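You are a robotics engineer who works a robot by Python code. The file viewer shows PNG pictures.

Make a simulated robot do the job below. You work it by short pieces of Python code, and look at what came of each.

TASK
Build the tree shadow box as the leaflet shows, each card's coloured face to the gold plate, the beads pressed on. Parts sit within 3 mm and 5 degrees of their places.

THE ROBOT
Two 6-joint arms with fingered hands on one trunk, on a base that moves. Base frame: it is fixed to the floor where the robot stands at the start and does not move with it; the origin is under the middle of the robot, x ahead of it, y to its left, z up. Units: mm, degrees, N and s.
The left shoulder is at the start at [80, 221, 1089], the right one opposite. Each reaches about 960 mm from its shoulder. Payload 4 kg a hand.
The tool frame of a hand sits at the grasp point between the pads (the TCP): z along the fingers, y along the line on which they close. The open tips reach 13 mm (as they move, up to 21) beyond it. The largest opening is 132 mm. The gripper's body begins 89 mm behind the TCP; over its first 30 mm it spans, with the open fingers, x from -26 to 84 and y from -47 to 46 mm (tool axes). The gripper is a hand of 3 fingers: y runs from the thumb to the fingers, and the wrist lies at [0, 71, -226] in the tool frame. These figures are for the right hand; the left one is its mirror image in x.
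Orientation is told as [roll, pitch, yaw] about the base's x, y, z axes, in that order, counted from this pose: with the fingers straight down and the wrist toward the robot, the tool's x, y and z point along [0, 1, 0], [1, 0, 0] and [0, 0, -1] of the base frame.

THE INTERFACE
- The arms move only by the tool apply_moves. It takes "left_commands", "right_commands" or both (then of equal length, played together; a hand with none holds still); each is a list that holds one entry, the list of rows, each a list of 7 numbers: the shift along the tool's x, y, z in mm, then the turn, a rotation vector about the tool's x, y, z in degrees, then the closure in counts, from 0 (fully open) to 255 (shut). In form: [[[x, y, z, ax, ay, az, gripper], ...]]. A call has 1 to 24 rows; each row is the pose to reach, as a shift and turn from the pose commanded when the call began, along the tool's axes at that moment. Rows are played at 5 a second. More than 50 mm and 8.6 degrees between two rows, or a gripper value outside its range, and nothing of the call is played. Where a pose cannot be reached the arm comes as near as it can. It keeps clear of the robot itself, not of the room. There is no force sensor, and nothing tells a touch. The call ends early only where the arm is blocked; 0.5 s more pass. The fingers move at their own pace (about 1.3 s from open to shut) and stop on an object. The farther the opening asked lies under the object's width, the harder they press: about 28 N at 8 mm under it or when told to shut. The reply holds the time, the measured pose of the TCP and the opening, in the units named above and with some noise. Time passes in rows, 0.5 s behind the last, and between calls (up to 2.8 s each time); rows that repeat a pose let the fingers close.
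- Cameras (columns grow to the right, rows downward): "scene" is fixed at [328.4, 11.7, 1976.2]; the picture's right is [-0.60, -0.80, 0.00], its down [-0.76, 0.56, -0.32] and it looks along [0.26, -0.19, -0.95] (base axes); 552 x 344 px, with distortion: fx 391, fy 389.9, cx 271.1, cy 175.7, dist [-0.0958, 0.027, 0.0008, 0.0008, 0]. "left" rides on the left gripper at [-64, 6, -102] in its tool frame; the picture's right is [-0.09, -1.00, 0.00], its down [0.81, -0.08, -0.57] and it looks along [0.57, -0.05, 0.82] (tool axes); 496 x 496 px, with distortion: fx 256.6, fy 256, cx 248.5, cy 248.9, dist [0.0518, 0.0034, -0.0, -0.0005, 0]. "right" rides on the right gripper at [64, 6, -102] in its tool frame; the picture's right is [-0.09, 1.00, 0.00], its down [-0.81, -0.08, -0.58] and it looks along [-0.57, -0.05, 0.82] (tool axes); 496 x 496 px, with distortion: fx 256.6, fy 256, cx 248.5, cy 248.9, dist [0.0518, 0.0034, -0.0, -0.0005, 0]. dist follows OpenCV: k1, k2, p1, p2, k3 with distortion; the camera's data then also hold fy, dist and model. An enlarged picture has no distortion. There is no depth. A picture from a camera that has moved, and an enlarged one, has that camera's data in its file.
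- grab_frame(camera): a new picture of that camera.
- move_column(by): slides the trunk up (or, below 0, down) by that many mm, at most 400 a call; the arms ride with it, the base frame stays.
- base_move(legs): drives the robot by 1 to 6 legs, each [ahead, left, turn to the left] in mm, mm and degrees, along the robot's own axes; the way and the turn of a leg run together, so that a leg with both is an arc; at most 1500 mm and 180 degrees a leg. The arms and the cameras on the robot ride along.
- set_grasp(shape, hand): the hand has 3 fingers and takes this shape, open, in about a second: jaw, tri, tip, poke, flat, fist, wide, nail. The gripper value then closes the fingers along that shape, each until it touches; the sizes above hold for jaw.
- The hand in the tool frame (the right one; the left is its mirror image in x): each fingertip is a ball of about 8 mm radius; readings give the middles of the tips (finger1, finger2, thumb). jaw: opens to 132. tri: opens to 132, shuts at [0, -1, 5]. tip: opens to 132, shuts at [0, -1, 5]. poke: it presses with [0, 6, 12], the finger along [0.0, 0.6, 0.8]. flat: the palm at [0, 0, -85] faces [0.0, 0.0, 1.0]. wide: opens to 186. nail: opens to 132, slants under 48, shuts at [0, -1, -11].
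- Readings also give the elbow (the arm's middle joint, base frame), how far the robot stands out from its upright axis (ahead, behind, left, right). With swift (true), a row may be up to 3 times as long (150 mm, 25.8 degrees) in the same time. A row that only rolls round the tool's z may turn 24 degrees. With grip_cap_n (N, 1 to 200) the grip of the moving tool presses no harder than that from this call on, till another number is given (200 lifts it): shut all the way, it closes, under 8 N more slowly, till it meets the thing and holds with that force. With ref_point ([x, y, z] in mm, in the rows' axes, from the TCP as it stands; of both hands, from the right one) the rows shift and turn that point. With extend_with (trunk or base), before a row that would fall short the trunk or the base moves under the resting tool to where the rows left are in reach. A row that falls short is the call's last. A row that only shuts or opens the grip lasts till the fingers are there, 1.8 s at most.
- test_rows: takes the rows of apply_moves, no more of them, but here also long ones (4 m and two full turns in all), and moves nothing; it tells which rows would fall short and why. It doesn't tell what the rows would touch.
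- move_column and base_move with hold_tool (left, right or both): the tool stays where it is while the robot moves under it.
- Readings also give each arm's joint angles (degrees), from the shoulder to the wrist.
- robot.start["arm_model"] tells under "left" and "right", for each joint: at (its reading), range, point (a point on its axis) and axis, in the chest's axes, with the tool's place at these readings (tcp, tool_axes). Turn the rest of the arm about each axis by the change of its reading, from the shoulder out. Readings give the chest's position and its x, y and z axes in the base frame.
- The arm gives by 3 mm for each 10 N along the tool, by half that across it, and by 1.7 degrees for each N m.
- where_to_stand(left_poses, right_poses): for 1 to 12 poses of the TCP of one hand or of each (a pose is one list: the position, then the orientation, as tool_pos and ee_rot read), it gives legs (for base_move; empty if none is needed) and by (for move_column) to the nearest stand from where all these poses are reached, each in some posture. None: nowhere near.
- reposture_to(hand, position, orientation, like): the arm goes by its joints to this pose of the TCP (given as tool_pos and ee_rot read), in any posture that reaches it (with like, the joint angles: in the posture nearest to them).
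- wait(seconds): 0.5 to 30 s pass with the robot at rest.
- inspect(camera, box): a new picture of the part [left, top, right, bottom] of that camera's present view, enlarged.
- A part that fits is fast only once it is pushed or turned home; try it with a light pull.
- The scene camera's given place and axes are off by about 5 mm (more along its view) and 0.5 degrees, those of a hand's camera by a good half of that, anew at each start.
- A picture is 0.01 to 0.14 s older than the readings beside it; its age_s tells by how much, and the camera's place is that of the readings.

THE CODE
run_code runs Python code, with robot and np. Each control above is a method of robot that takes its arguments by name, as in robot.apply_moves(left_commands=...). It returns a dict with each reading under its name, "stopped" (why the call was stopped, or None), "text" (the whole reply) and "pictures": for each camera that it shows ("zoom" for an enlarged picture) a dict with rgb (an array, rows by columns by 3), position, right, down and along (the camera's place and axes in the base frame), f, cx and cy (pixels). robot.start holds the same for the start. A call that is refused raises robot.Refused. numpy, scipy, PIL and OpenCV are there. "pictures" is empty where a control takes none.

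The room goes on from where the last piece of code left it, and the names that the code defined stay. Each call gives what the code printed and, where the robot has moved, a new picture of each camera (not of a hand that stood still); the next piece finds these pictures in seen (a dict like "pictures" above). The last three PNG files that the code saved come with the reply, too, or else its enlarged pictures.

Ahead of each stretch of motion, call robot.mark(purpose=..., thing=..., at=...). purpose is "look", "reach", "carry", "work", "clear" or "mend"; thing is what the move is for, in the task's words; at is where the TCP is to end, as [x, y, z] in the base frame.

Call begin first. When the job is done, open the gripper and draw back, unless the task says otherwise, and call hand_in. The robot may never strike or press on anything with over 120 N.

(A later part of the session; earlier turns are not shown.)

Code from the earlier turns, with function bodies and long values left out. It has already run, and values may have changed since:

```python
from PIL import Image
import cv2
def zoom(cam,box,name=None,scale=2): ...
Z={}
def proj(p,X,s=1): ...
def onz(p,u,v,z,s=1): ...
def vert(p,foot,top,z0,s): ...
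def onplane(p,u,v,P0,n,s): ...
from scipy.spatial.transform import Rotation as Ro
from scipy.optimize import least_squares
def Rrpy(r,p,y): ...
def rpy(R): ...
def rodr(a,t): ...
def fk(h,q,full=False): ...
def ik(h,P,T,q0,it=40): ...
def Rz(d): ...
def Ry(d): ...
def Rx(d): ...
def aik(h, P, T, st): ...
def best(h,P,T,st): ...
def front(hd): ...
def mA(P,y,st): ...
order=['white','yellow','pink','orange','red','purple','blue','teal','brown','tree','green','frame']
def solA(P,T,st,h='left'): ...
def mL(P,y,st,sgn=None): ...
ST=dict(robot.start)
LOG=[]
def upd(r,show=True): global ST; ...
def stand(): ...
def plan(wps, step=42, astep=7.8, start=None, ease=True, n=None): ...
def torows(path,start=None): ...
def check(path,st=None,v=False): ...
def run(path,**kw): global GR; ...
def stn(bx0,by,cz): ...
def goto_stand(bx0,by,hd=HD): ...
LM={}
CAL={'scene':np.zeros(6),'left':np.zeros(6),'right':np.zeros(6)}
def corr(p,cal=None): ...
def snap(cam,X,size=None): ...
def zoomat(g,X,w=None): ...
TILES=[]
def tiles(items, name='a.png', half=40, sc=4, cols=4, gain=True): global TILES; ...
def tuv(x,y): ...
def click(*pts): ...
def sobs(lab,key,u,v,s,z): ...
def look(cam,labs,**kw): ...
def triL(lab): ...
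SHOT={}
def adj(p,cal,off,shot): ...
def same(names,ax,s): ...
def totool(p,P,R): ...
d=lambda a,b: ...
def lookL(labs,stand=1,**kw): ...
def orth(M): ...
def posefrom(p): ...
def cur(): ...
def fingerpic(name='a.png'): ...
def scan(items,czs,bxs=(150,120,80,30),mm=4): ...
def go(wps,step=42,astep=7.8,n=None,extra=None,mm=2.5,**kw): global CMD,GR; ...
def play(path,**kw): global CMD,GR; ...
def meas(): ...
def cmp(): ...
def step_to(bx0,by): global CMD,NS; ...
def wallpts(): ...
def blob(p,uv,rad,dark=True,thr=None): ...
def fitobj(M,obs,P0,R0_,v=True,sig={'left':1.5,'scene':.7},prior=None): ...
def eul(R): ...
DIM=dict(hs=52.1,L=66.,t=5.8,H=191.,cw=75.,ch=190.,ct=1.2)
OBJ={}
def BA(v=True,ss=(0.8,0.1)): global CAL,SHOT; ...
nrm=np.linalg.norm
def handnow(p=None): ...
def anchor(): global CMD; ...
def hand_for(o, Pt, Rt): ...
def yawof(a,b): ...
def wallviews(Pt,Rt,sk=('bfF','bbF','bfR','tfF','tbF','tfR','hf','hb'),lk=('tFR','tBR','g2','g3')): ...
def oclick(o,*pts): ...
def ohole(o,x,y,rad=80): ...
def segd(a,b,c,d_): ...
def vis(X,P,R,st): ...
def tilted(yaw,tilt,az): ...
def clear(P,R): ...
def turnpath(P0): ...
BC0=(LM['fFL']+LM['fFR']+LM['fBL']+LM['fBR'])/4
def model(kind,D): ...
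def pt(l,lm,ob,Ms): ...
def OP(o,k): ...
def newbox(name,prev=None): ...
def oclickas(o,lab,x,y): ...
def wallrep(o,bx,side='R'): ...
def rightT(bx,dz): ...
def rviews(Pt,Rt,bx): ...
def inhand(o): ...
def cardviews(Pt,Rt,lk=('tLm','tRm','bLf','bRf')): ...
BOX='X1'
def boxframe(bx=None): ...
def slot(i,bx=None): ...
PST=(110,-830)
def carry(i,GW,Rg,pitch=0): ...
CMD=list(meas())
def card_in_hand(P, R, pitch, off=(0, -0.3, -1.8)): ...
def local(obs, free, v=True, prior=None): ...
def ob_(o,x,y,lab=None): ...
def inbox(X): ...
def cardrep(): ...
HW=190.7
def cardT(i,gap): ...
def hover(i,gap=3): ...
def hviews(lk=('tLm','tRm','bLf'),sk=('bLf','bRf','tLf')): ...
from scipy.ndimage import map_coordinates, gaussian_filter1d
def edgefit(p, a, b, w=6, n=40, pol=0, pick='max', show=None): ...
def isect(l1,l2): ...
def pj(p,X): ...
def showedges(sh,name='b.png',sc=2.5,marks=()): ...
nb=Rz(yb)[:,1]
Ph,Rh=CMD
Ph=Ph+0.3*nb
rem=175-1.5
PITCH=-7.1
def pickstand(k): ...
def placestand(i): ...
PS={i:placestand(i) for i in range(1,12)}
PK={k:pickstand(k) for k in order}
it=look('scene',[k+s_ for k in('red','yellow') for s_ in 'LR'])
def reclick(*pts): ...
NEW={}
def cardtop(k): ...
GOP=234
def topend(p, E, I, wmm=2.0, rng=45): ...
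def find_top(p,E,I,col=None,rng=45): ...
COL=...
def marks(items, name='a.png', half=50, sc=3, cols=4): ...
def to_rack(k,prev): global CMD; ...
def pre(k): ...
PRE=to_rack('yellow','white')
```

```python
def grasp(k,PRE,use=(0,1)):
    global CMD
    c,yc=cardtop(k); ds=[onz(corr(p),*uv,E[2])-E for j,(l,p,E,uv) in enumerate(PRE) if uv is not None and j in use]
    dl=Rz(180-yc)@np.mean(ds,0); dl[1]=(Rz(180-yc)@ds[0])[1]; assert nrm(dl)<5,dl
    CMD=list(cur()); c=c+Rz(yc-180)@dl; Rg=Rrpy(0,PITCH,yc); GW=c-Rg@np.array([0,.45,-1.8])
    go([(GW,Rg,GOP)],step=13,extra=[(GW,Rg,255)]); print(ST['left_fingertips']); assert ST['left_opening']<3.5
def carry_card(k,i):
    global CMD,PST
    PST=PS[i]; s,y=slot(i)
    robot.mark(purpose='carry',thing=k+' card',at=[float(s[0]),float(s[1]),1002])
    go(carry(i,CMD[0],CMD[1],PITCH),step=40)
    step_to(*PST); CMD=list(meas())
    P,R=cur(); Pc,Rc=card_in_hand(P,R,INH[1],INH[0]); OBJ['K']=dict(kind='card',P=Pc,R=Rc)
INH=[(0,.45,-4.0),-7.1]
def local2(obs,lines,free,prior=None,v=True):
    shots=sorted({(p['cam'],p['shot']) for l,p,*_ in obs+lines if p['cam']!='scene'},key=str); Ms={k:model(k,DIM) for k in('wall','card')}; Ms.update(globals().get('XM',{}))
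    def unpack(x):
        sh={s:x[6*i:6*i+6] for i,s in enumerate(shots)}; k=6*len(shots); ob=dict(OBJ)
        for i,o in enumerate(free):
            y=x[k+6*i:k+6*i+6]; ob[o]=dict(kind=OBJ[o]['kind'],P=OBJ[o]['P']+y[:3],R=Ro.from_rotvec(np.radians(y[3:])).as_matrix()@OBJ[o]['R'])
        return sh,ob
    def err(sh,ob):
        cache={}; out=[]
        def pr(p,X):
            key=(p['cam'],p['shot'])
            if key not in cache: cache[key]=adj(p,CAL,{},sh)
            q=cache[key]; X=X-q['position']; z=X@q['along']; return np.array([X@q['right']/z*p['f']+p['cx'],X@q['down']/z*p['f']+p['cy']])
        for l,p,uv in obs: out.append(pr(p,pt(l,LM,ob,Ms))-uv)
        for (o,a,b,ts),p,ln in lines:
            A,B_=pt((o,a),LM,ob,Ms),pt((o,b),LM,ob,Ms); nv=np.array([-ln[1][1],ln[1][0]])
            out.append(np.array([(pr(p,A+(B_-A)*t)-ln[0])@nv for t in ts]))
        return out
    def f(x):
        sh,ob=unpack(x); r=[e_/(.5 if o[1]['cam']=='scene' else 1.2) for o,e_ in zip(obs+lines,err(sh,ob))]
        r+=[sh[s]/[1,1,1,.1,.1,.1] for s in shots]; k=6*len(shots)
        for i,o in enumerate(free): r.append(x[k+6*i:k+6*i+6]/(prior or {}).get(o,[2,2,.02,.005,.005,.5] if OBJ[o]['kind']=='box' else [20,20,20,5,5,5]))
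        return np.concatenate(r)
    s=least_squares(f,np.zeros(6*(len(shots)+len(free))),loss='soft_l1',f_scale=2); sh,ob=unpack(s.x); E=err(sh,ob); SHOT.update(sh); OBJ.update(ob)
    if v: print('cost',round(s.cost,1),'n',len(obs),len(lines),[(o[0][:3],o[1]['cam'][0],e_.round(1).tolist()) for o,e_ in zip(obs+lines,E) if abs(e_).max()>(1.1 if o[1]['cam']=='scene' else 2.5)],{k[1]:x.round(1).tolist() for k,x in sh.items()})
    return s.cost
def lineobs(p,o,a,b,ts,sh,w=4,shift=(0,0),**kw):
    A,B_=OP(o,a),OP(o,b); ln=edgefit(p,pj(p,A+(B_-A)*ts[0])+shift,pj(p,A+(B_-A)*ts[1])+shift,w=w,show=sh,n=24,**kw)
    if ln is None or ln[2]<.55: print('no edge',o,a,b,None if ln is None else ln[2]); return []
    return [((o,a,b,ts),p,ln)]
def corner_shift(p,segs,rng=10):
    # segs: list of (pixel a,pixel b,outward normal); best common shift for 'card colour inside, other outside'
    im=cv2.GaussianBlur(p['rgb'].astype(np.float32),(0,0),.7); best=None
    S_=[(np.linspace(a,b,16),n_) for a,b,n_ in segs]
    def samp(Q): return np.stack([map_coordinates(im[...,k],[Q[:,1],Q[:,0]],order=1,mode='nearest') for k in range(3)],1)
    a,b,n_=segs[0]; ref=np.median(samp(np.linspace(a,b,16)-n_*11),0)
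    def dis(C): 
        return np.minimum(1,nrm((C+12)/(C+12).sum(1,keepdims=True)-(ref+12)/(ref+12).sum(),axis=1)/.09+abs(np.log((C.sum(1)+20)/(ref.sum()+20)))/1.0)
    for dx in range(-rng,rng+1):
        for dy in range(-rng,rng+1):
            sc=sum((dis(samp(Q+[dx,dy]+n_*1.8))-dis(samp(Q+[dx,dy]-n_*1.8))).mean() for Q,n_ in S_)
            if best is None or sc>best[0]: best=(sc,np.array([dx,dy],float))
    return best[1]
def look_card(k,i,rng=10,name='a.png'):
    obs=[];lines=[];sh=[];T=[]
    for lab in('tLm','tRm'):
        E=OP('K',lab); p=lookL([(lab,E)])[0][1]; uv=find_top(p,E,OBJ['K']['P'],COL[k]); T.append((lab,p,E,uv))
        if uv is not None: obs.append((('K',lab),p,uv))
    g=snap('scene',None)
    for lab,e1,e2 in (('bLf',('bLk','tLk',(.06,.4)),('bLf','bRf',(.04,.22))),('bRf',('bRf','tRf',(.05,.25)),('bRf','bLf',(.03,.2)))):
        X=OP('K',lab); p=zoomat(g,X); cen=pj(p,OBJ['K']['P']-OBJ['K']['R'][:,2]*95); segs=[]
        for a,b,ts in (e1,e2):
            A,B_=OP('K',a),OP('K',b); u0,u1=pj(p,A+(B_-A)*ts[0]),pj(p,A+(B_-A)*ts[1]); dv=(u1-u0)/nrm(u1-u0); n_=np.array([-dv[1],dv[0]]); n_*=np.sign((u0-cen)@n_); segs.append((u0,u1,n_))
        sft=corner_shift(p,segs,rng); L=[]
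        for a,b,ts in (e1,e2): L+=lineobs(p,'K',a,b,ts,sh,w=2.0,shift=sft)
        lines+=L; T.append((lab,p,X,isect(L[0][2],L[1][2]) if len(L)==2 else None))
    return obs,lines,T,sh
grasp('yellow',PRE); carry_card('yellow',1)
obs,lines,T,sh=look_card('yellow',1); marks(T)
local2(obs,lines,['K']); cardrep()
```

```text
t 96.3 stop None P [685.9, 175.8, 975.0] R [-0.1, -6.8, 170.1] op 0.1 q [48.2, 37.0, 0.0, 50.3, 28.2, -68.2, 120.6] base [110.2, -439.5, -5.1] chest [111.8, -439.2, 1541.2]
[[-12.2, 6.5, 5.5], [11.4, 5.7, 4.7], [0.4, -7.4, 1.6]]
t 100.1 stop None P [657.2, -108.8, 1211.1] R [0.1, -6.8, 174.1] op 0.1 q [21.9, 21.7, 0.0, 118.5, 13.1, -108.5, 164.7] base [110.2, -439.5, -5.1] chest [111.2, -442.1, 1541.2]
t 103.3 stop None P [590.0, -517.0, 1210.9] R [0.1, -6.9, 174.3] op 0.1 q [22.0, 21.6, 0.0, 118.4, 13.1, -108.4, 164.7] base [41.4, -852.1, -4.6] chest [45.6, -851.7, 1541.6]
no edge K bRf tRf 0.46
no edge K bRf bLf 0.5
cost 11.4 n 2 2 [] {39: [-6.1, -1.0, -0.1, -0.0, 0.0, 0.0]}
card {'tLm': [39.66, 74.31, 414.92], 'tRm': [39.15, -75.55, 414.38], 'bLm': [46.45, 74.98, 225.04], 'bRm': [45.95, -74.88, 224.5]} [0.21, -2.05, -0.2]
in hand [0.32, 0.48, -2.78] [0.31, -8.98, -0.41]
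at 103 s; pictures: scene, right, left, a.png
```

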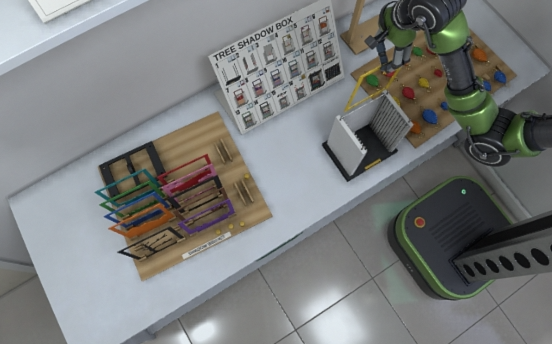

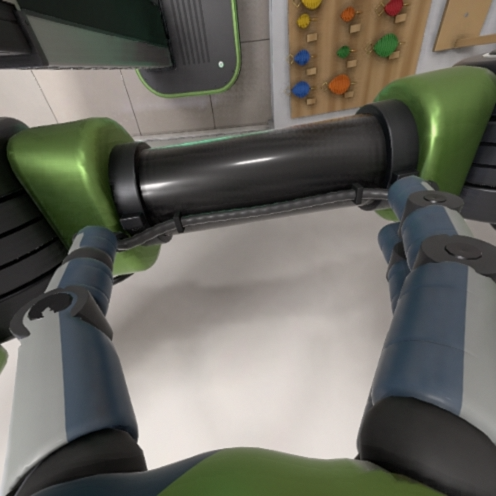

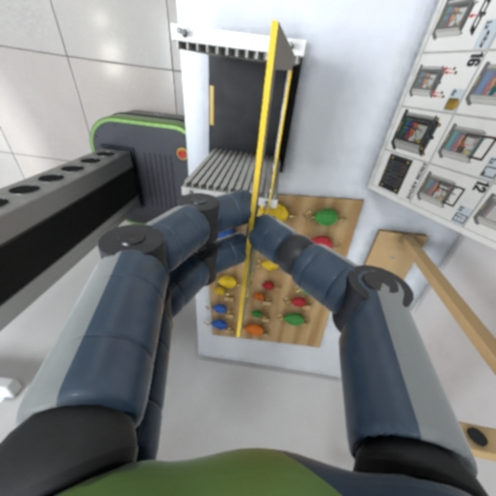

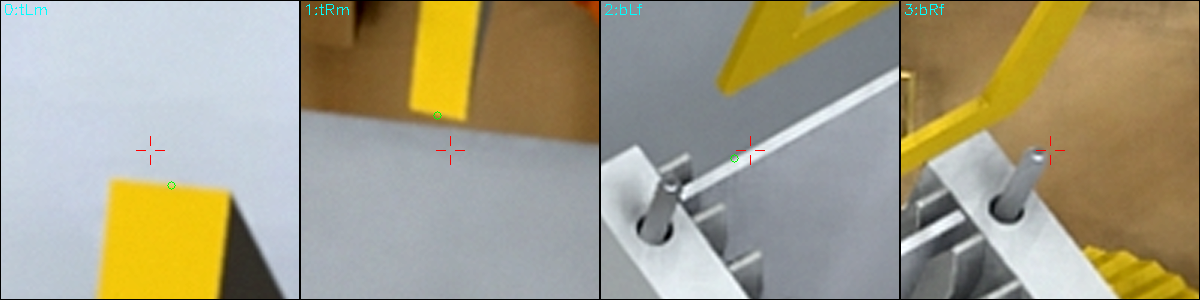

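```python
def corner_shift(p,segs,ref,rng=30):
    im=cv2.GaussianBlur(p['rgb'].astype(np.float32),(0,0),.7); C=im+12; r_=np.array(ref)+12
    D=np.minimum(1,nrm(C/C.sum(2,keepdims=True)-r_/r_.sum(),axis=2)/.12+np.maximum(0,abs(np.log(C.sum(2)/r_.sum()))-.3)/.8)
    dx,dy=np.meshgrid(np.arange(-rng,rng+1),np.arange(-rng,rng+1)); S_=np.stack([dx.ravel(),dy.ravel()],1).astype(float); sc=0
    for a,b,n_ in segs:
        Q=np.linspace(a,b,16)[None]+S_[:,None]
        sc=sc+(map_coordinates(D,[(Q+n_*1.8)[...,1],(Q+n_*1.8)[...,0]],order=1,mode='nearest')-map_coordinates(D,[(Q-n_*1.8)[...,1],(Q-n_*1.8)[...,0]],order=1,mode='nearest')).mean(1)
    return S_[np.argmax(sc)],sc.max()
def look_card(k,i,rng=30,marks_=True):
    obs=[];lines=[];sh=[];T=[]
    for lab in('tLm','tRm'):
        E=OP('K',lab); p=lookL([(lab,E)])[0][1]; uv=find_top(p,E,OBJ['K']['P'],COL[k]); T.append((lab,p,E,uv))
        if uv is not None: obs.append((('K',lab),p,uv))
    g=snap('scene',None); K=OBJ['K']; Xr=K['P']+K['R']@np.array([-1,69,-28]); p=zoomat(g,Xr); u_=pj(p,Xr).astype(int); ref=np.median(p['rgb'][u_[1]-3:u_[1]+4,u_[0]-3:u_[0]+4].reshape(-1,3),0); ex_=np.log(p['rgb'].mean())
    for lab,e1,e2 in (('bLf',('bLk','tLk',(.06,.4)),('bLf','bRf',(.04,.22))),('bRf',('bRf','tRf',(.05,.25)),('bRf','bLf',(.03,.2)))):
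        X=OP('K',lab); p=zoomat(g,X); cen=pj(p,K['P']-K['R'][:,2]*95); segs=[]
        for a,b,ts in (e1,e2):
            A,B_=OP('K',a),OP('K',b); u0,u1=pj(p,A+(B_-A)*ts[0]),pj(p,A+(B_-A)*ts[1]); dv=(u1-u0)/nrm(u1-u0); n_=np.array([-dv[1],dv[0]]); n_*=np.sign((u0-cen)@n_); segs.append((u0,u1,n_))
        sft,q_=corner_shift(p,segs,ref,rng); L=[]
        for a,b,ts in (e1,e2): L+=lineobs(p,'K',a,b,ts,sh,w=2.2 if rng<12 else 3,shift=sft)
        lines+=L; T.append((lab+' %.1f'%q_,p,X,isect(L[0][2],L[1][2]) if len(L)==2 else None))
    return obs,lines,T,sh
P,R=cur(); Pc,Rc=card_in_hand(P,R,-10,INH[0]); OBJ['K']=dict(kind='card',P=Pc,R=Rc); SHOT.pop(('left',len(LOG)),None)
obs,lines,T,sh=look_card('yellow',1); marks(T)
local2(obs,lines,['K']); cardrep()
```

```text
cost 0.3 n 2 4 [] {39: [-0.1, -0.4, 0.1, -0.0, 0.0, -0.0]}
card {'tLm': [45.6, 75.69, 414.1], 'tRm': [45.12, -74.17, 414.65], 'bLm': [55.95, 74.96, 224.38], 'bRm': [55.47, -74.9, 224.93]} [-0.21, -3.12, -0.17]
in hand [0.21, 0.44, -2.31] [-0.12, -10.02, -0.37]
at 103 s; pictures: a.png
```

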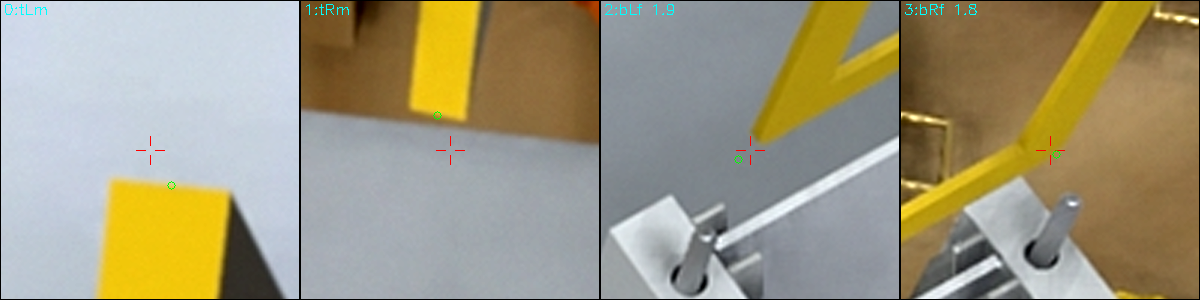

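```python
def track_box():
    g=snap('scene',None); p=zoomat(g,(OP(BOX,'g1')+OP(BOX,'g2'))/2); sh=[]; L=[]
    for a,b,ts in (('g1','g2',(.05,.95)),('g1','g4',(.2,.8)),('g2','g3',(.2,.8))): L+=lineobs(p,BOX,a,b,ts,sh,w=4)
    o0=dict(OBJ[BOX])
    if len(L)==3:
        local2([],L,[BOX],prior={BOX:[3,3,.02,.005,.005,.15]},v=False); D=OBJ[BOX]['R']@o0['R'].T
        for w_ in('WL','WR'): OBJ[w_]=dict(kind='wall',P=OBJ[BOX]['P']+D@(OBJ[w_]['P']-o0['P']),R=D@OBJ[w_]['R'])
    print('box moved',(OBJ[BOX]['P']-o0['P']).round(2).tolist(),'total',(OBJ[BOX]['P']-BC0).round(1).tolist(),round(boxframe()[1],2))
def full_look(k,i,rng=30,fig=True):
    track_box()
    obs,lines,T,sh=look_card(k,i,rng); local2(obs,lines,['K'],v=False)
    p=T[0][1]; sh2=[]
    lines+=lineobs(p,'K','tLk','bLk',(.04,.8),sh2,w=7,pick='max')
    pw=lookL([('w',OP('WL','hf')+Rz(boxframe()[1])@np.array([20,0,0]))])[0][1]
    lines+=lineobs(pw,'WL','tfF','tbF',(.02,.33),sh2,w=16)+lineobs(pw,'WL','tfF','tfR',(.12,.88),sh2,w=16)
    local2(obs,lines,['K','WL'],prior={'WL':[.3,.3,.1,.02,.02,.1]}); cardrep()
    print('left face',inbox((OP('WL','tfR')+OP('WL','tbR'))/2))
    if fig:
        T2=[(l,p_,OP('K',l[:3]),None) for l,p_,X,uv in T]
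        for j,(l,p_,X,uv) in enumerate(T2): pass
        sv_=[(l,dict(p_,**{kk:adj(p_,CAL,{},SHOT)[kk] for kk in()}),X,pj(p_,X)) for l,p_,X,uv in T2]
        marks(sv_+[('corner',p,OP('K','bLk'),pj(p,OP('K','bLk'))),('wall',pw,OP('WL','tfR'),pj(pw,OP('WL','tfR')))],half=42,sc=3,cols=6)
ROLL=-2.5
def poseK(i,lat,dz,roll,dx=0):
    # left bottom corner at 'lat' inside the left wall's face, dz above the wall top
    s,y=slot(i); Rb_=Rz(y); face=inbox((OP('WL','tfR')+OP('WL','tbR'))/2)[1]; Rt=Rb_@Rx(roll)
    return s+Rb_@np.array([dx,face-lat,HW+dz])-Rt@np.array([0,DIM['cw'],-DIM['ch']]),Rt
def hover(i):
    anchor(); Pt,Rt=poseK(i,2.3,3,ROLL); Ph,Rh=hand_for(OBJ['K'],Pt,Rt); dz=CMD[0][2]-Ph[2]
    go([(Ph+[0,0,max(dz-8,dz*.6)],Rh,255),(Ph,Rh,255)],step=14,astep=4,mm=1.5); cmp()
    OBJ['K']=dict(kind='card',P=Pt,R=Rt)
full_look('yellow',1,fig=False)
hover(1); full_look('yellow',1,rng=14)
```

```text
box moved [0.17, 0.17, 0.0] total [0.2, 1.0, 0.0] -5.8
cost 0.8 n 2 7 [] {39: [0.2, -0.8, -0.2, -0.0, -0.0, -0.0]}
card {'tLm': [45.87, 75.13, 413.91], 'tRm': [45.31, -74.73, 414.31], 'bLm': [55.91, 74.58, 224.17], 'bRm': [55.35, -75.28, 224.58]} [-0.15, -3.03, -0.21]
in hand [0.23, 0.46, -2.38] [-0.05, -9.88, -0.39]
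left face [0.6, 75.69, 190.55]
t 104.5 stop None P [589.3, -507.8, 1183.6] R [2.4, -10.0, 174.0] op 0.1 q [23.3, 21.1, 0.0, 113.7, 14.4, -107.1, 164.0] base [41.4, -852.0, -4.6] chest [46.4, -849.1, 1541.6]
cmd [ 589.1 -508.7 1182.7] [2.42, -9.88, 174.17] cam [ 590.1 -507.1 1181.9] [2.41, -10.07, 174.02] read [589.3, -507.8, 1183.6] [2.4, -10.0, 174.0]
box moved [0.0, 0.0, 0.0] total [0.2, 1.0, 0.0] -5.8
cost 0.6 n 2 7 [] {40: [-0.5, 0.1, 0.2, 0.0, 0.0, -0.0]}
card {'tLm': [45.51, 83.56, 382.6], 'tRm': [45.15, -66.15, 389.31], 'bLm': [45.32, 75.04, 192.79], 'bRm': [44.96, -74.66, 199.5]} [-2.57, 0.05, -0.14]
in hand [0.18, 0.44, -2.17] [-0.15, -10.02, -0.36]
left face [0.59, 75.6, 190.55]
at 105 s; pictures: scene, left, a.png
```

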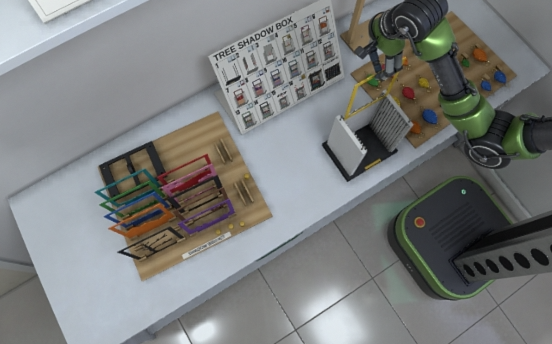

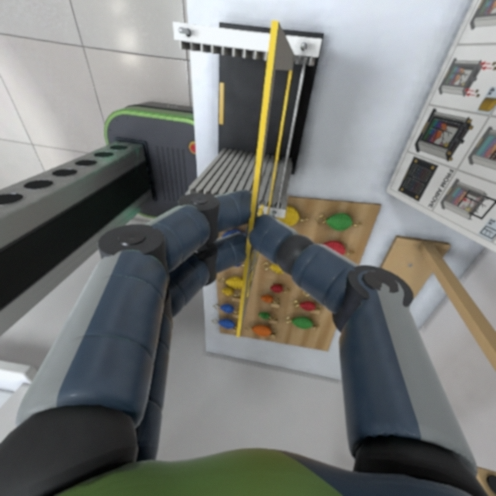

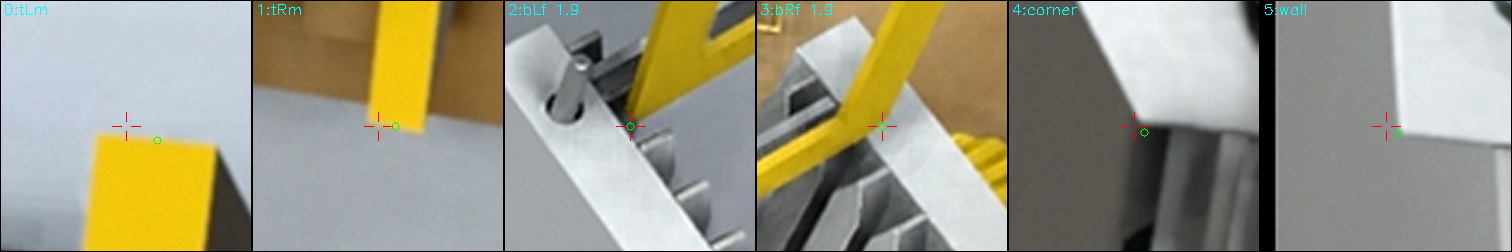

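```python
def insert(k,i,drop=17):
    anchor(); K=dict(OBJ['K']); s,y=slot(i); robot.mark(purpose='work',thing=k+' card',at=[float(s[0]),float(s[1]),1003])
    end=drop-HW
    seq=[(1.9,.5,1),(1.9,-2.6,1),(.9,-3.4,1),(.3,-4.2,1),(.35,-8,1),(.6,-13,.75),(.85,-21,.35),(.95,-34,0),(.95,-56,0),(.95,-84,0),(.95,-114,0),(.95,-142,0),(.95,end+13,0),(.95,end+3.5,0),(.95,end,0)]
    path=[(*hand_for(K,*poseK(i,l_,z_,ROLL*f_)),255) for l_,z_,f_ in seq]; assert check(path)>1.5
    path.append((path[-1][0],path[-1][1],GOP))
    play(path); cmp()
def check_in(i,name='b.png'):
    s,y=slot(i); nb=Rz(y)[:,1]
    it=lookL([('L',s+70*nb+[0,0,190]),('R',s-75*nb+[0,0,190])]); g=snap('scene',None); it.append(('scene',zoomat(g,s+45*nb+[0,0,180]),s+45*nb+[0,0,180])); tiles(it,name,half=170,sc=1,cols=3,gain=False)
insert('yellow',1); check_in(1)
```

```text
t 108.7 stop None P [587.8, -518.7, 1004.1] R [-0.2, -9.8, 174.7] op 9.7 q [20.8, 8.5, 0.0, 98.6, 10.7, -78.7, 159.0] base [41.4, -852.0, -4.6] chest [45.9, -849.3, 1541.6]
cmd [ 588.4 -515.7 1003.1] [-0.22, -10.02, 174.59] cam [ 588.3 -517.2 1002.7] [-0.11, -9.82, 174.78] read [587.8, -518.7, 1004.1] [-0.2, -9.8, 174.7]
at 109 s; pictures: scene, left, b.png
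```

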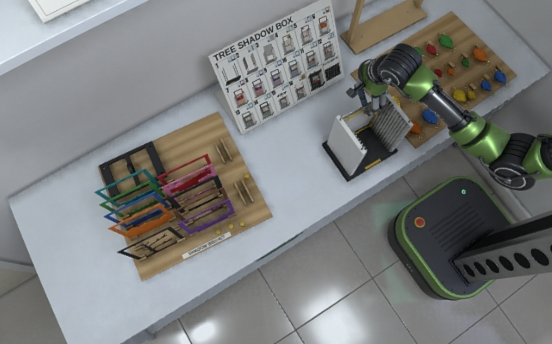

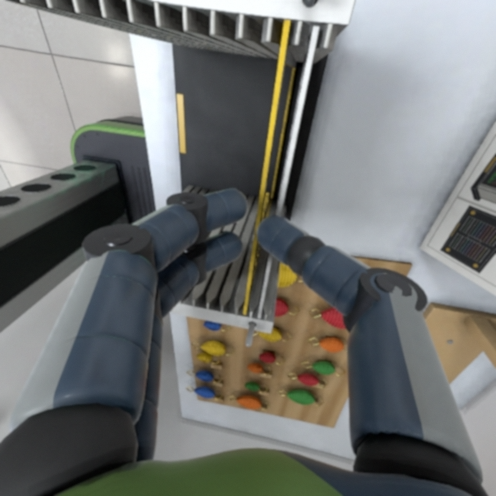

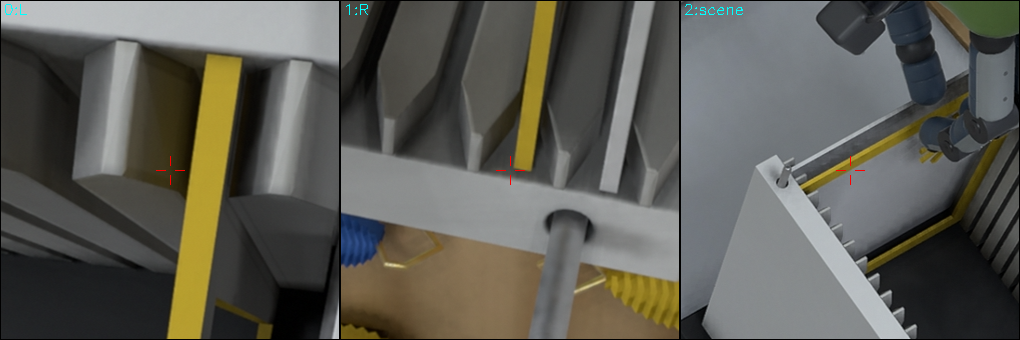

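```python
CP=-9.5; INH=[(0.2,.45,-2.4),-9.9]
def placestand(i):
    s,y=slot(i); c=[]
    for by in range(-820,-950,-10):
        for bx in (130,110,90,70,50,30,10,-10,-30):
            m_=min(solA([s[0],s[1],1209],Rrpy(0,-10.5,y+180),stn(bx+dx,by+dy,1541))[0] for dx,dy in((0,0),(15,18),(-15,18),(15,-18)))
            if m_>4.5: c.append((np.hypot(bx-140,by+480),bx,by))
    return min(c)[1:] if c else None
PS={i:placestand(i) for i in range(2,12)}; print(PS)
def pre(k):
    c,yc=cardtop(k); nk=Rz(yc-180)[:,1]; out=[]
    for s_,sg in (('L',1),('R',-1)):
        E=c+sg*75*nk; l=lookL([(k+s_,E)])
        if l: p=l[0][1]; out.append((k+s_,p,E,find_top(p,E,c,COL[k],rng=85 if sg>0 else 45)))
    ds=[]
    for l,p,E,uv in out:
        if uv is not None: X=onz(corr(p),*uv,E[2]); ds.append((Rz(180-yc)@(X-E))[:2]); print(l,'seen minus expected (back,left)',ds[-1].round(1))
    return out,(len(ds)==2 and abs(ds[0][0]-ds[1][0])<1.5 and abs(ds[0][1])<3)
def carry_card(k,i):
    global CMD,PST
    PST=PS[i]; s,y=slot(i)
    robot.mark(purpose='carry',thing=k+' card',at=[float(s[0]),float(s[1]),1003])
    w=carry(i,CMD[0],CMD[1],CP); go(w,step=40)
    step_to(*PST); CMD=list(meas())
    P,R=cur(); Pc,Rc=card_in_hand(P,R,INH[1],INH[0]); OBJ['K']=dict(kind='card',P=Pc,R=Rc)
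def sane():
    Ph,Rh=handnow(); P_,R_=card_in_hand(Ph,Rh,0,(0,0,0)); t=Rh.T@(OBJ['K']['P']-Ph); e_=eul(R_.T@OBJ['K']['R'])
    return abs(t[0])<3 and abs(t[1]-.45)<1 and abs(t[2]+2.8)<2.5 and abs(e_[0])<1.2 and -14<e_[1]<-5 and nrm(SHOT[('left',len(LOG))][:3])<3.5
def fetch(i):
    k=order[i]; global PRE
    PRE,ok=to_rack(k,order[i-1]); marks(PRE,'c.png',cols=2)
    if not ok: print('check the grasp'); return
    grasp(k,PRE); carry_card(k,i); full_look(k,i)
    if not sane(): print('check the fit'); return
    hover(i); full_look(k,i,rng=14); print('sane',sane())
fetch(2)
```

```text
{2: (70, -840), 3: (70, -840), 4: (50, -840), 5: (50, -840), 6: (30, -840), 7: (30, -840), 8: (10, -840), 9: (10, -830), 10: (-10, -830), 11: (-10, -830)}
t 111.0 stop None P [674.7, -294.8, 1038.1] R [0.3, -6.9, 170.4] op 10.3 q [40.1, 37.1, 0.0, 60.6, 23.9, -74.3, 133.2] base [41.4, -852.0, -4.6] chest [47.0, -849.6, 1541.2]
t 114.1 stop None P [722.1, -4.2, 1037.6] R [0.1, -6.9, 171.0] op 10.3 q [40.1, 37.1, 0.0, 60.6, 23.9, -74.2, 133.2] base [89.4, -566.0, -4.3] chest [97.6, -564.7, 1540.7]
t 115.3 stop None P [728.6, -2.8, 999.9] R [0.3, -6.9, 170.4] op 10.3 q [39.9, 38.7, 0.0, 51.2, 25.1, -67.4, 129.6] base [89.4, -566.0, -4.2] chest [99.4, -563.0, 1540.6]
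pinkL seen minus expected (back,left) [1.  0.2]
pinkR seen minus expected (back,left) [ 0.7 -1. ]
t 118.2 stop None P [728.4, -4.3, 972.7] R [-0.3, -7.2, 170.1] op 0.5 q [39.5, 39.6, 0.0, 45.3, 25.5, -62.7, 127.1] base [89.4, -566.0, -4.2] chest [99.5, -563.0, 1540.6]
[[-12.4, 8.1, 4.8], [12.1, 7.3, 5.3], [-0.3, -6.5, 2.0]]
t 121.8 stop None P [662.4, -242.7, 1209.8] R [-0.3, -9.3, 174.1] op 0.0 q [18.3, 24.9, 0.0, 113.2, 10.4, -108.4, 165.7] base [89.4, -566.0, -4.2] chest [98.9, -564.2, 1540.8]
t 124.0 stop None P [578.4, -504.4, 1207.4] R [-0.2, -9.4, 174.2] op 0.0 q [18.3, 24.9, 0.0, 113.0, 10.4, -108.3, 165.6] base [10.1, -834.1, -4.0] chest [15.8, -826.4, 1540.8]
box moved [0.0, 0.0, 0.0] total [0.2, 1.0, 0.0] -5.8
cost 1.7 n 2 7 [] {47: [0.7, -0.1, 0.5, -0.0, -0.0, -0.1]}
card {'tLm': [32.98, 86.16, 411.85], 'tRm': [32.82, -63.69, 412.75], 'bLm': [32.33, 85.03, 221.86], 'bRm': [32.17, -64.83, 222.75]} [-0.34, 0.2, -0.06]
in hand [-0.14, 1.32, -4.69] [-0.41, -9.2, -0.07]
left face [0.61, 75.61, 190.54]
t 125.6 stop None P [579.2, -512.9, 1183.4] R [1.8, -9.0, 173.9] op 0.0 q [18.8, 22.6, 0.0, 111.3, 12.3, -104.7, 166.1] base [9.9, -834.6, -4.0] chest [14.7, -832.2, 1541.0]
cmd [ 579.6 -508.3 1180.3] [2.11, -9.2, 173.93] cam [ 578.1 -513.3 1181.5] [1.92, -9.19, 173.92] read [579.2, -512.9, 1183.4] [1.8, -9.0, 173.9]
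box moved [0.0, 0.0, 0.0] total [0.2, 1.0, 0.0] -5.8
Traceback (most recent call last):
  File "code83", line 37, in <module>
    fetch(2)
    ~~~~~^^^
  File "code83", line 36, in fetch
    hover(i); full_look(k,i,rng=14); print('sane',sane())
              ~~~~~~~~~^^^^^^^^^^^^
  File "code81", line 12, in full_look
    obs,lines,T,sh=look_card(k,i,rng); local2(obs,lines,['K'],v=False)
                   ~~~~~~~~~^^^^^^^^^
  File "code80", line 13, in look_card
    E=OP('K',lab); p=lookL([(lab,E)])[0][1]; uv=find_top(p,E,OBJ['K']['P'],COL[k]); T.append((lab,p,E,uv))
                     ~~~~~~~~~~~~~~~~^^^
IndexError: list index out of range
at 126 s; pictures: scene, right, left, c.png, a.png
```

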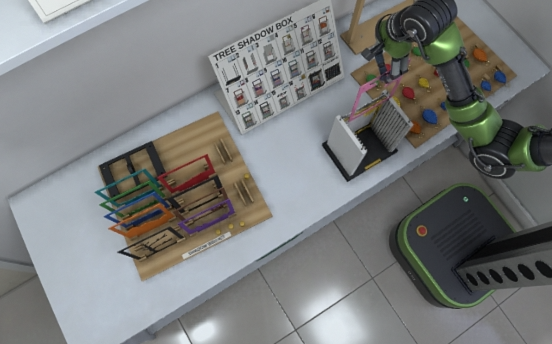

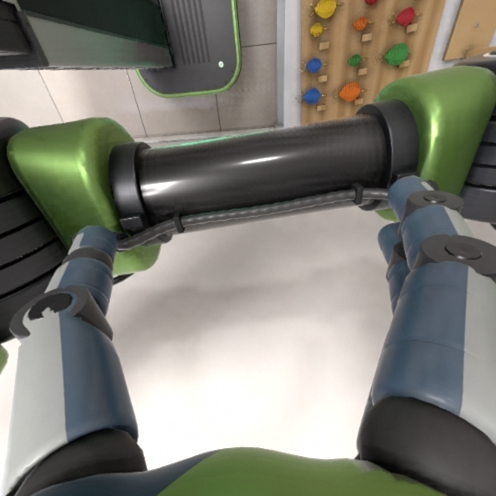

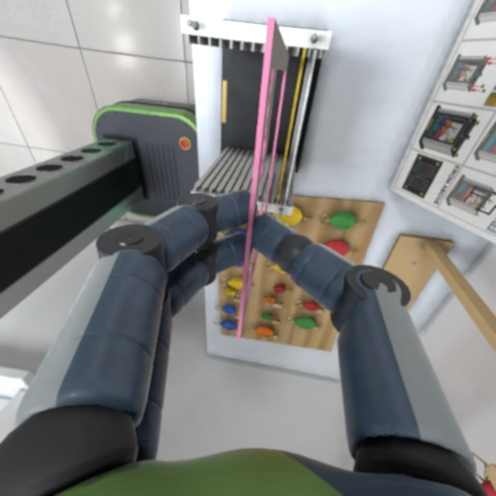

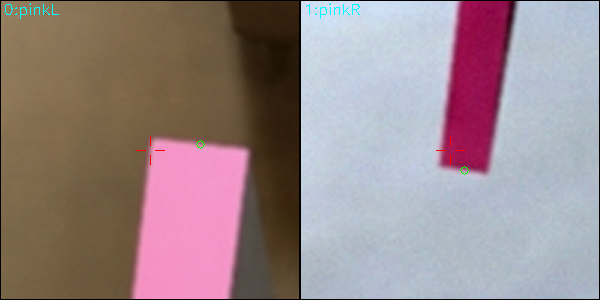

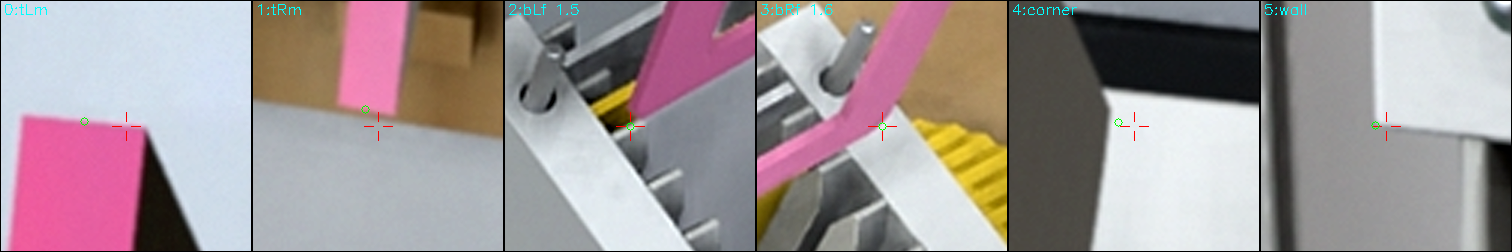

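```python
def sway():
    b=ST['robot x, y, heading']; c=ST['chest position']; return 0.85*np.array([c[0]-b[0]-4.6,c[1]-b[1]-2.2,0])
def hover(i,lat=1.9):
    anchor(); K=dict(OBJ['K']); rel=(CMD[1].T@(K['P']-CMD[0]),CMD[1].T@K['R'])
    Pt,Rt=poseK(i,lat,3,ROLL); Ph,Rh=hand_for(K,Pt,Rt); dz=CMD[0][2]-Ph[2]
    CMD[0]=CMD[0]-sway()
    go([(Ph+[0,0,max(dz-8,dz*.6)],Rh,255),(Ph,Rh,255)],step=14,astep=4,mm=1.5); cmp()
    P,R=cur(); OBJ['K']=dict(kind='card',P=P+R@rel[0],R=R@rel[1])
P,R=cur(); Pc,Rc=card_in_hand(P,R,-9.2,(-.14,1.32,-4.69)); OBJ['K']=dict(kind='card',P=Pc,R=Rc)
full_look('pink',2,rng=20); print(sane())
print([(L['time'],np.round(np.array(L['chest position'][:2])-L['robot x, y, heading'][:2],1).tolist()) for L in LOG[28:]])
```

```text
box moved [0.0, 0.0, 0.0] total [0.2, 1.0, 0.0] -5.8
cost 1.3 n 2 7 [] {48: [0.1, 0.7, 0.7, 0.0, 0.0, -0.0]}
card {'tLm': [33.94, 77.14, 385.3], 'tRm': [34.67, -72.58, 391.63], 'bLm': [33.01, 69.1, 195.47], 'bRm': [33.73, -80.62, 201.8]} [-2.42, 0.29, 0.26]
in hand [-0.17, 0.97, -4.53] [-0.6, -8.92, 0.27]
left face [0.72, 75.63, 190.54]
True
[(76.2, [5.5, 2.3]), (79.1, [4.6, 2.1]), (80.8, [3.5, 0.7]), (82.4, [3.2, 0.8]), (85.5, [3.6, 1.3]), (88.2, [4.0, 1.6]), (91.8, [2.6, -1.9]), (93.3, [1.5, -0.1]), (96.3, [1.6, 0.3]), (100.1, [1.0, -2.6]), (103.3, [4.2, 0.4]), (104.5, [5.0, 2.9]), (108.7, [4.5, 2.7]), (111.0, [5.6, 2.4]), (114.1, [8.2, 1.3]), (115.3, [10.0, 3.0]), (118.2, [10.1, 3.0]), (121.8, [9.5, 1.8]), (124.0, [5.7, 7.7]), (125.6, [4.8, 2.4])]
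at 126 s; pictures: a.png
```

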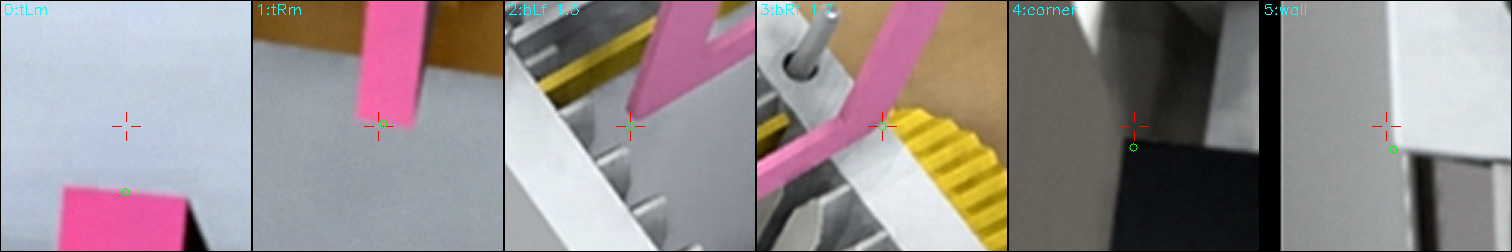

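```python
for L in LOG[28:]: print(L['time'],L['chest position'],L['robot x, y, heading'],np.round(np.array(L['chest axes'][2][:2])*1540,1).tolist())
```

```text
76.2 [108.0, -551.1, 1541.7] [102.5, -553.4, -4.6] [4.3, 0.3]
79.1 [50.4, -821.1, 1541.7] [45.8, -823.2, -4.2] [4.6, 1.7]
80.8 [49.3, -822.6, 1541.0] [45.8, -823.3, -4.2] [4.6, 0.2]
82.4 [49.0, -822.5, 1541.1] [45.8, -823.3, -4.2] [4.3, 0.3]
85.5 [49.4, -822.0, 1541.3] [45.8, -823.3, -4.2] [4.0, 0.2]
88.2 [49.7, -821.7, 1542.5] [45.7, -823.3, -4.2] [4.5, 1.2]
91.8 [112.8, -441.5, 1542.3] [110.2, -439.6, -5.1] [4.3, 0.2]
93.3 [111.7, -439.6, 1541.2] [110.2, -439.5, -5.1] [4.5, 1.2]
96.3 [111.8, -439.2, 1541.2] [110.2, -439.5, -5.1] [4.6, 1.7]
100.1 [111.2, -442.1, 1541.2] [110.2, -439.5, -5.1] [4.5, 0.3]
103.3 [45.6, -851.7, 1541.6] [41.4, -852.1, -4.6] [4.0, -1.4]
104.5 [46.4, -849.1, 1541.6] [41.4, -852.0, -4.6] [4.3, 0.5]
108.7 [45.9, -849.3, 1541.6] [41.4, -852.0, -4.6] [3.8, 0.2]
111.0 [47.0, -849.6, 1541.2] [41.4, -852.0, -4.6] [4.6, 1.1]
114.1 [97.6, -564.7, 1540.7] [89.4, -566.0, -4.3] [4.5, 0.0]
115.3 [99.4, -563.0, 1540.6] [89.4, -566.0, -4.2] [4.8, 1.4]
118.2 [99.5, -563.0, 1540.6] [89.4, -566.0, -4.2] [4.9, 1.4]
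121.8 [98.9, -564.2, 1540.8] [89.4, -566.0, -4.2] [4.6, 0.3]
124.0 [15.8, -826.4, 1540.8] [10.1, -834.1, -4.0] [6.3, 5.9]
125.6 [14.7, -832.2, 1541.0] [9.9, -834.6, -4.0] [4.6, 0.5]
at 126 s; pictures: none, as the robot has not moved
```

```python
def sway(): return 0.88*np.r_[np.array(ST['chest axes'][2][:2])*1540-[4.5,.35],0]
def insert(k,i,drop=17):
    anchor(); K=dict(OBJ['K']); s,y=slot(i); robot.mark(purpose='work',thing=k+' card',at=[float(s[0]),float(s[1]),1003])
    end=drop-HW; Ph,Rh=handnow(); zin=-(Rh.T@(K['P']-Ph))[2]; end+=zin-2.2
    seq=[(1.9,.5,1),(1.9,-2.6,1),(.9,-3.4,1),(.3,-4.2,1),(.35,-8,1),(.6,-13,.75),(.85,-21,.35),(.95,-34,0),(.95,-56,0),(.95,-84,0),(.95,-114,0),(.95,-142,0),(.95,end+13,0),(.95,end+3.5,0),(.95,end,0)]
    if nrm((hand_for(K,*poseK(i,1.9,3,ROLL))[0]-CMD[0])[:2])>1.8: seq=[(1.9,3,1)]+seq
    path=[(*hand_for(K,*poseK(i,l_,z_,ROLL*f_)),255) for l_,z_,f_ in seq]; assert check(path)>1.5
    path.append((path[-1][0],path[-1][1],GOP))
    play(path); cmp()
insert('pink',2); check_in(2)
```

```text
t 130.3 stop None P [578.3, -515.9, 1004.5] R [-0.6, -8.8, 174.4] op 9.6 q [17.5, 11.2, 0.0, 95.2, 9.6, -76.5, 160.8] base [9.9, -834.6, -4.0] chest [14.5, -832.4, 1541.0]
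cmd [ 578.6 -515.  1003.1] [-0.56, -8.92, 174.02] cam [ 579.4 -515.3 1003.8] [-0.57, -8.93, 174.41] read [578.3, -515.9, 1004.5] [-0.6, -8.8, 174.4]
at 130 s; pictures: scene, left, b.png
```

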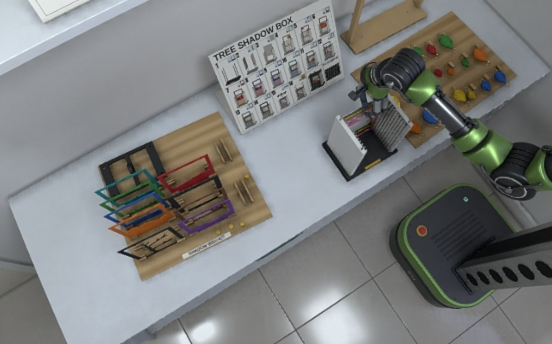

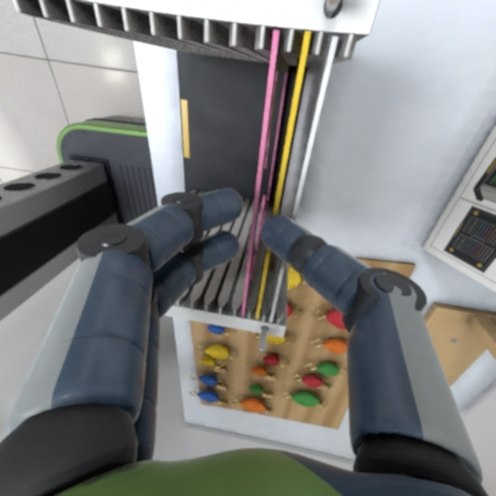

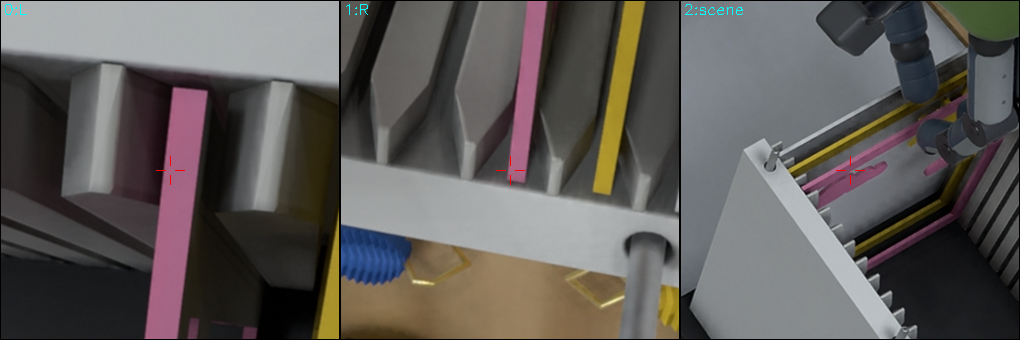

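```python
INH=[(0,.8,-3.5),-9.4]
fetch(3)
```

```text
t 132.7 stop None P [622.0, -252.8, 1037.8] R [-0.1, -7.1, 170.3] op 11.7 q [42.2, 37.1, 0.0, 60.5, 24.6, -75.3, 130.5] base [9.9, -834.6, -4.0] chest [13.6, -831.4, 1540.9]
t 135.8 stop None P [728.0, 163.5, 1038.1] R [-0.3, -7.0, 169.7] op 11.7 q [42.2, 36.9, 0.0, 60.8, 24.5, -75.4, 130.5] base [107.1, -405.9, -4.7] chest [114.1, -409.0, 1541.8]
t 137.2 stop None P [719.3, 172.0, 1000.0] R [0.0, -7.3, 170.3] op 11.7 q [43.2, 36.8, 0.0, 54.6, 25.6, -70.0, 127.3] base [107.1, -405.7, -4.7] chest [113.7, -406.1, 1540.6]
orangeL seen minus expected (back,left) [ 1.1 -1.2]
orangeR seen minus expected (back,left) [ 0.9 -1. ]
t 140.5 stop None P [718.3, 168.1, 974.8] R [0.0, -7.3, 170.2] op 0.9 q [43.0, 36.8, 0.0, 50.6, 26.1, -66.3, 125.7] base [107.1, -405.7, -4.7] chest [113.8, -405.8, 1540.6]
[[-12.3, 5.9, 3.8], [11.3, 5.7, 4.9], [-0.9, -7.2, 2.6]]
t 144.0 stop None P [671.8, -80.2, 1212.8] R [0.1, -9.3, 174.3] op 0.8 q [20.0, 24.3, 0.0, 114.6, 11.2, -109.4, 165.5] base [107.1, -405.7, -4.7] chest [114.3, -408.0, 1540.9]
t 147.3 stop None P [567.3, -506.5, 1211.9] R [-0.1, -9.4, 174.5] op 1.0 q [20.0, 24.2, 0.0, 114.5, 11.2, -109.2, 165.4] base [7.4, -833.4, -4.7] chest [10.6, -837.9, 1541.9]
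box moved [0.01, -0.01, 0.0] total [0.2, 0.9, 0.0] -5.81
cost 1.9 n 2 7 [] {55: [0.4, -0.5, 0.0, -0.0, -0.0, -0.1]}
card {'tLm': [21.65, 82.2, 416.58], 'tRm': [22.55, -67.65, 416.32], 'bLm': [23.45, 82.54, 226.58], 'bRm': [24.35, -67.31, 226.32]} [0.1, -0.54, 0.34]
in hand [-0.03, 0.7, -4.27] [0.1, -9.85, -0.06]
left face [0.7, 75.67, 190.54]
t 148.5 stop None P [570.3, -507.8, 1182.3] R [2.6, -9.8, 173.8] op 1.0 q [20.9, 22.3, 0.0, 111.4, 13.7, -105.5, 165.4] base [7.5, -833.3, -4.7] chest [9.5, -835.2, 1542.3]
cmd [ 569.1 -506.6 1180.8] [2.63, -9.84, 173.8] cam [ 569.9 -507.3 1180.9] [2.7, -9.78, 173.75] read [570.3, -507.8, 1182.3] [2.6, -9.8, 173.8]
box moved [0.0, 0.0, 0.0] total [0.2, 0.9, 0.0] -5.81
cost 0.5 n 2 7 [] {56: [-0.1, 0.7, -0.1, 0.0, 0.0, -0.0]}
card {'tLm': [25.61, 82.18, 382.65], 'tRm': [25.49, -67.51, 389.52], 'bLm': [26.06, 73.48, 192.85], 'bRm': [25.94, -76.22, 199.72]} [-2.63, -0.14, -0.04]
in hand [-0.12, 0.65, -3.63] [0.03, -9.94, -0.06]
left face [0.67, 75.6, 190.54]
sane True
at 149 s; pictures: scene, right, left, c.png, a.png
```

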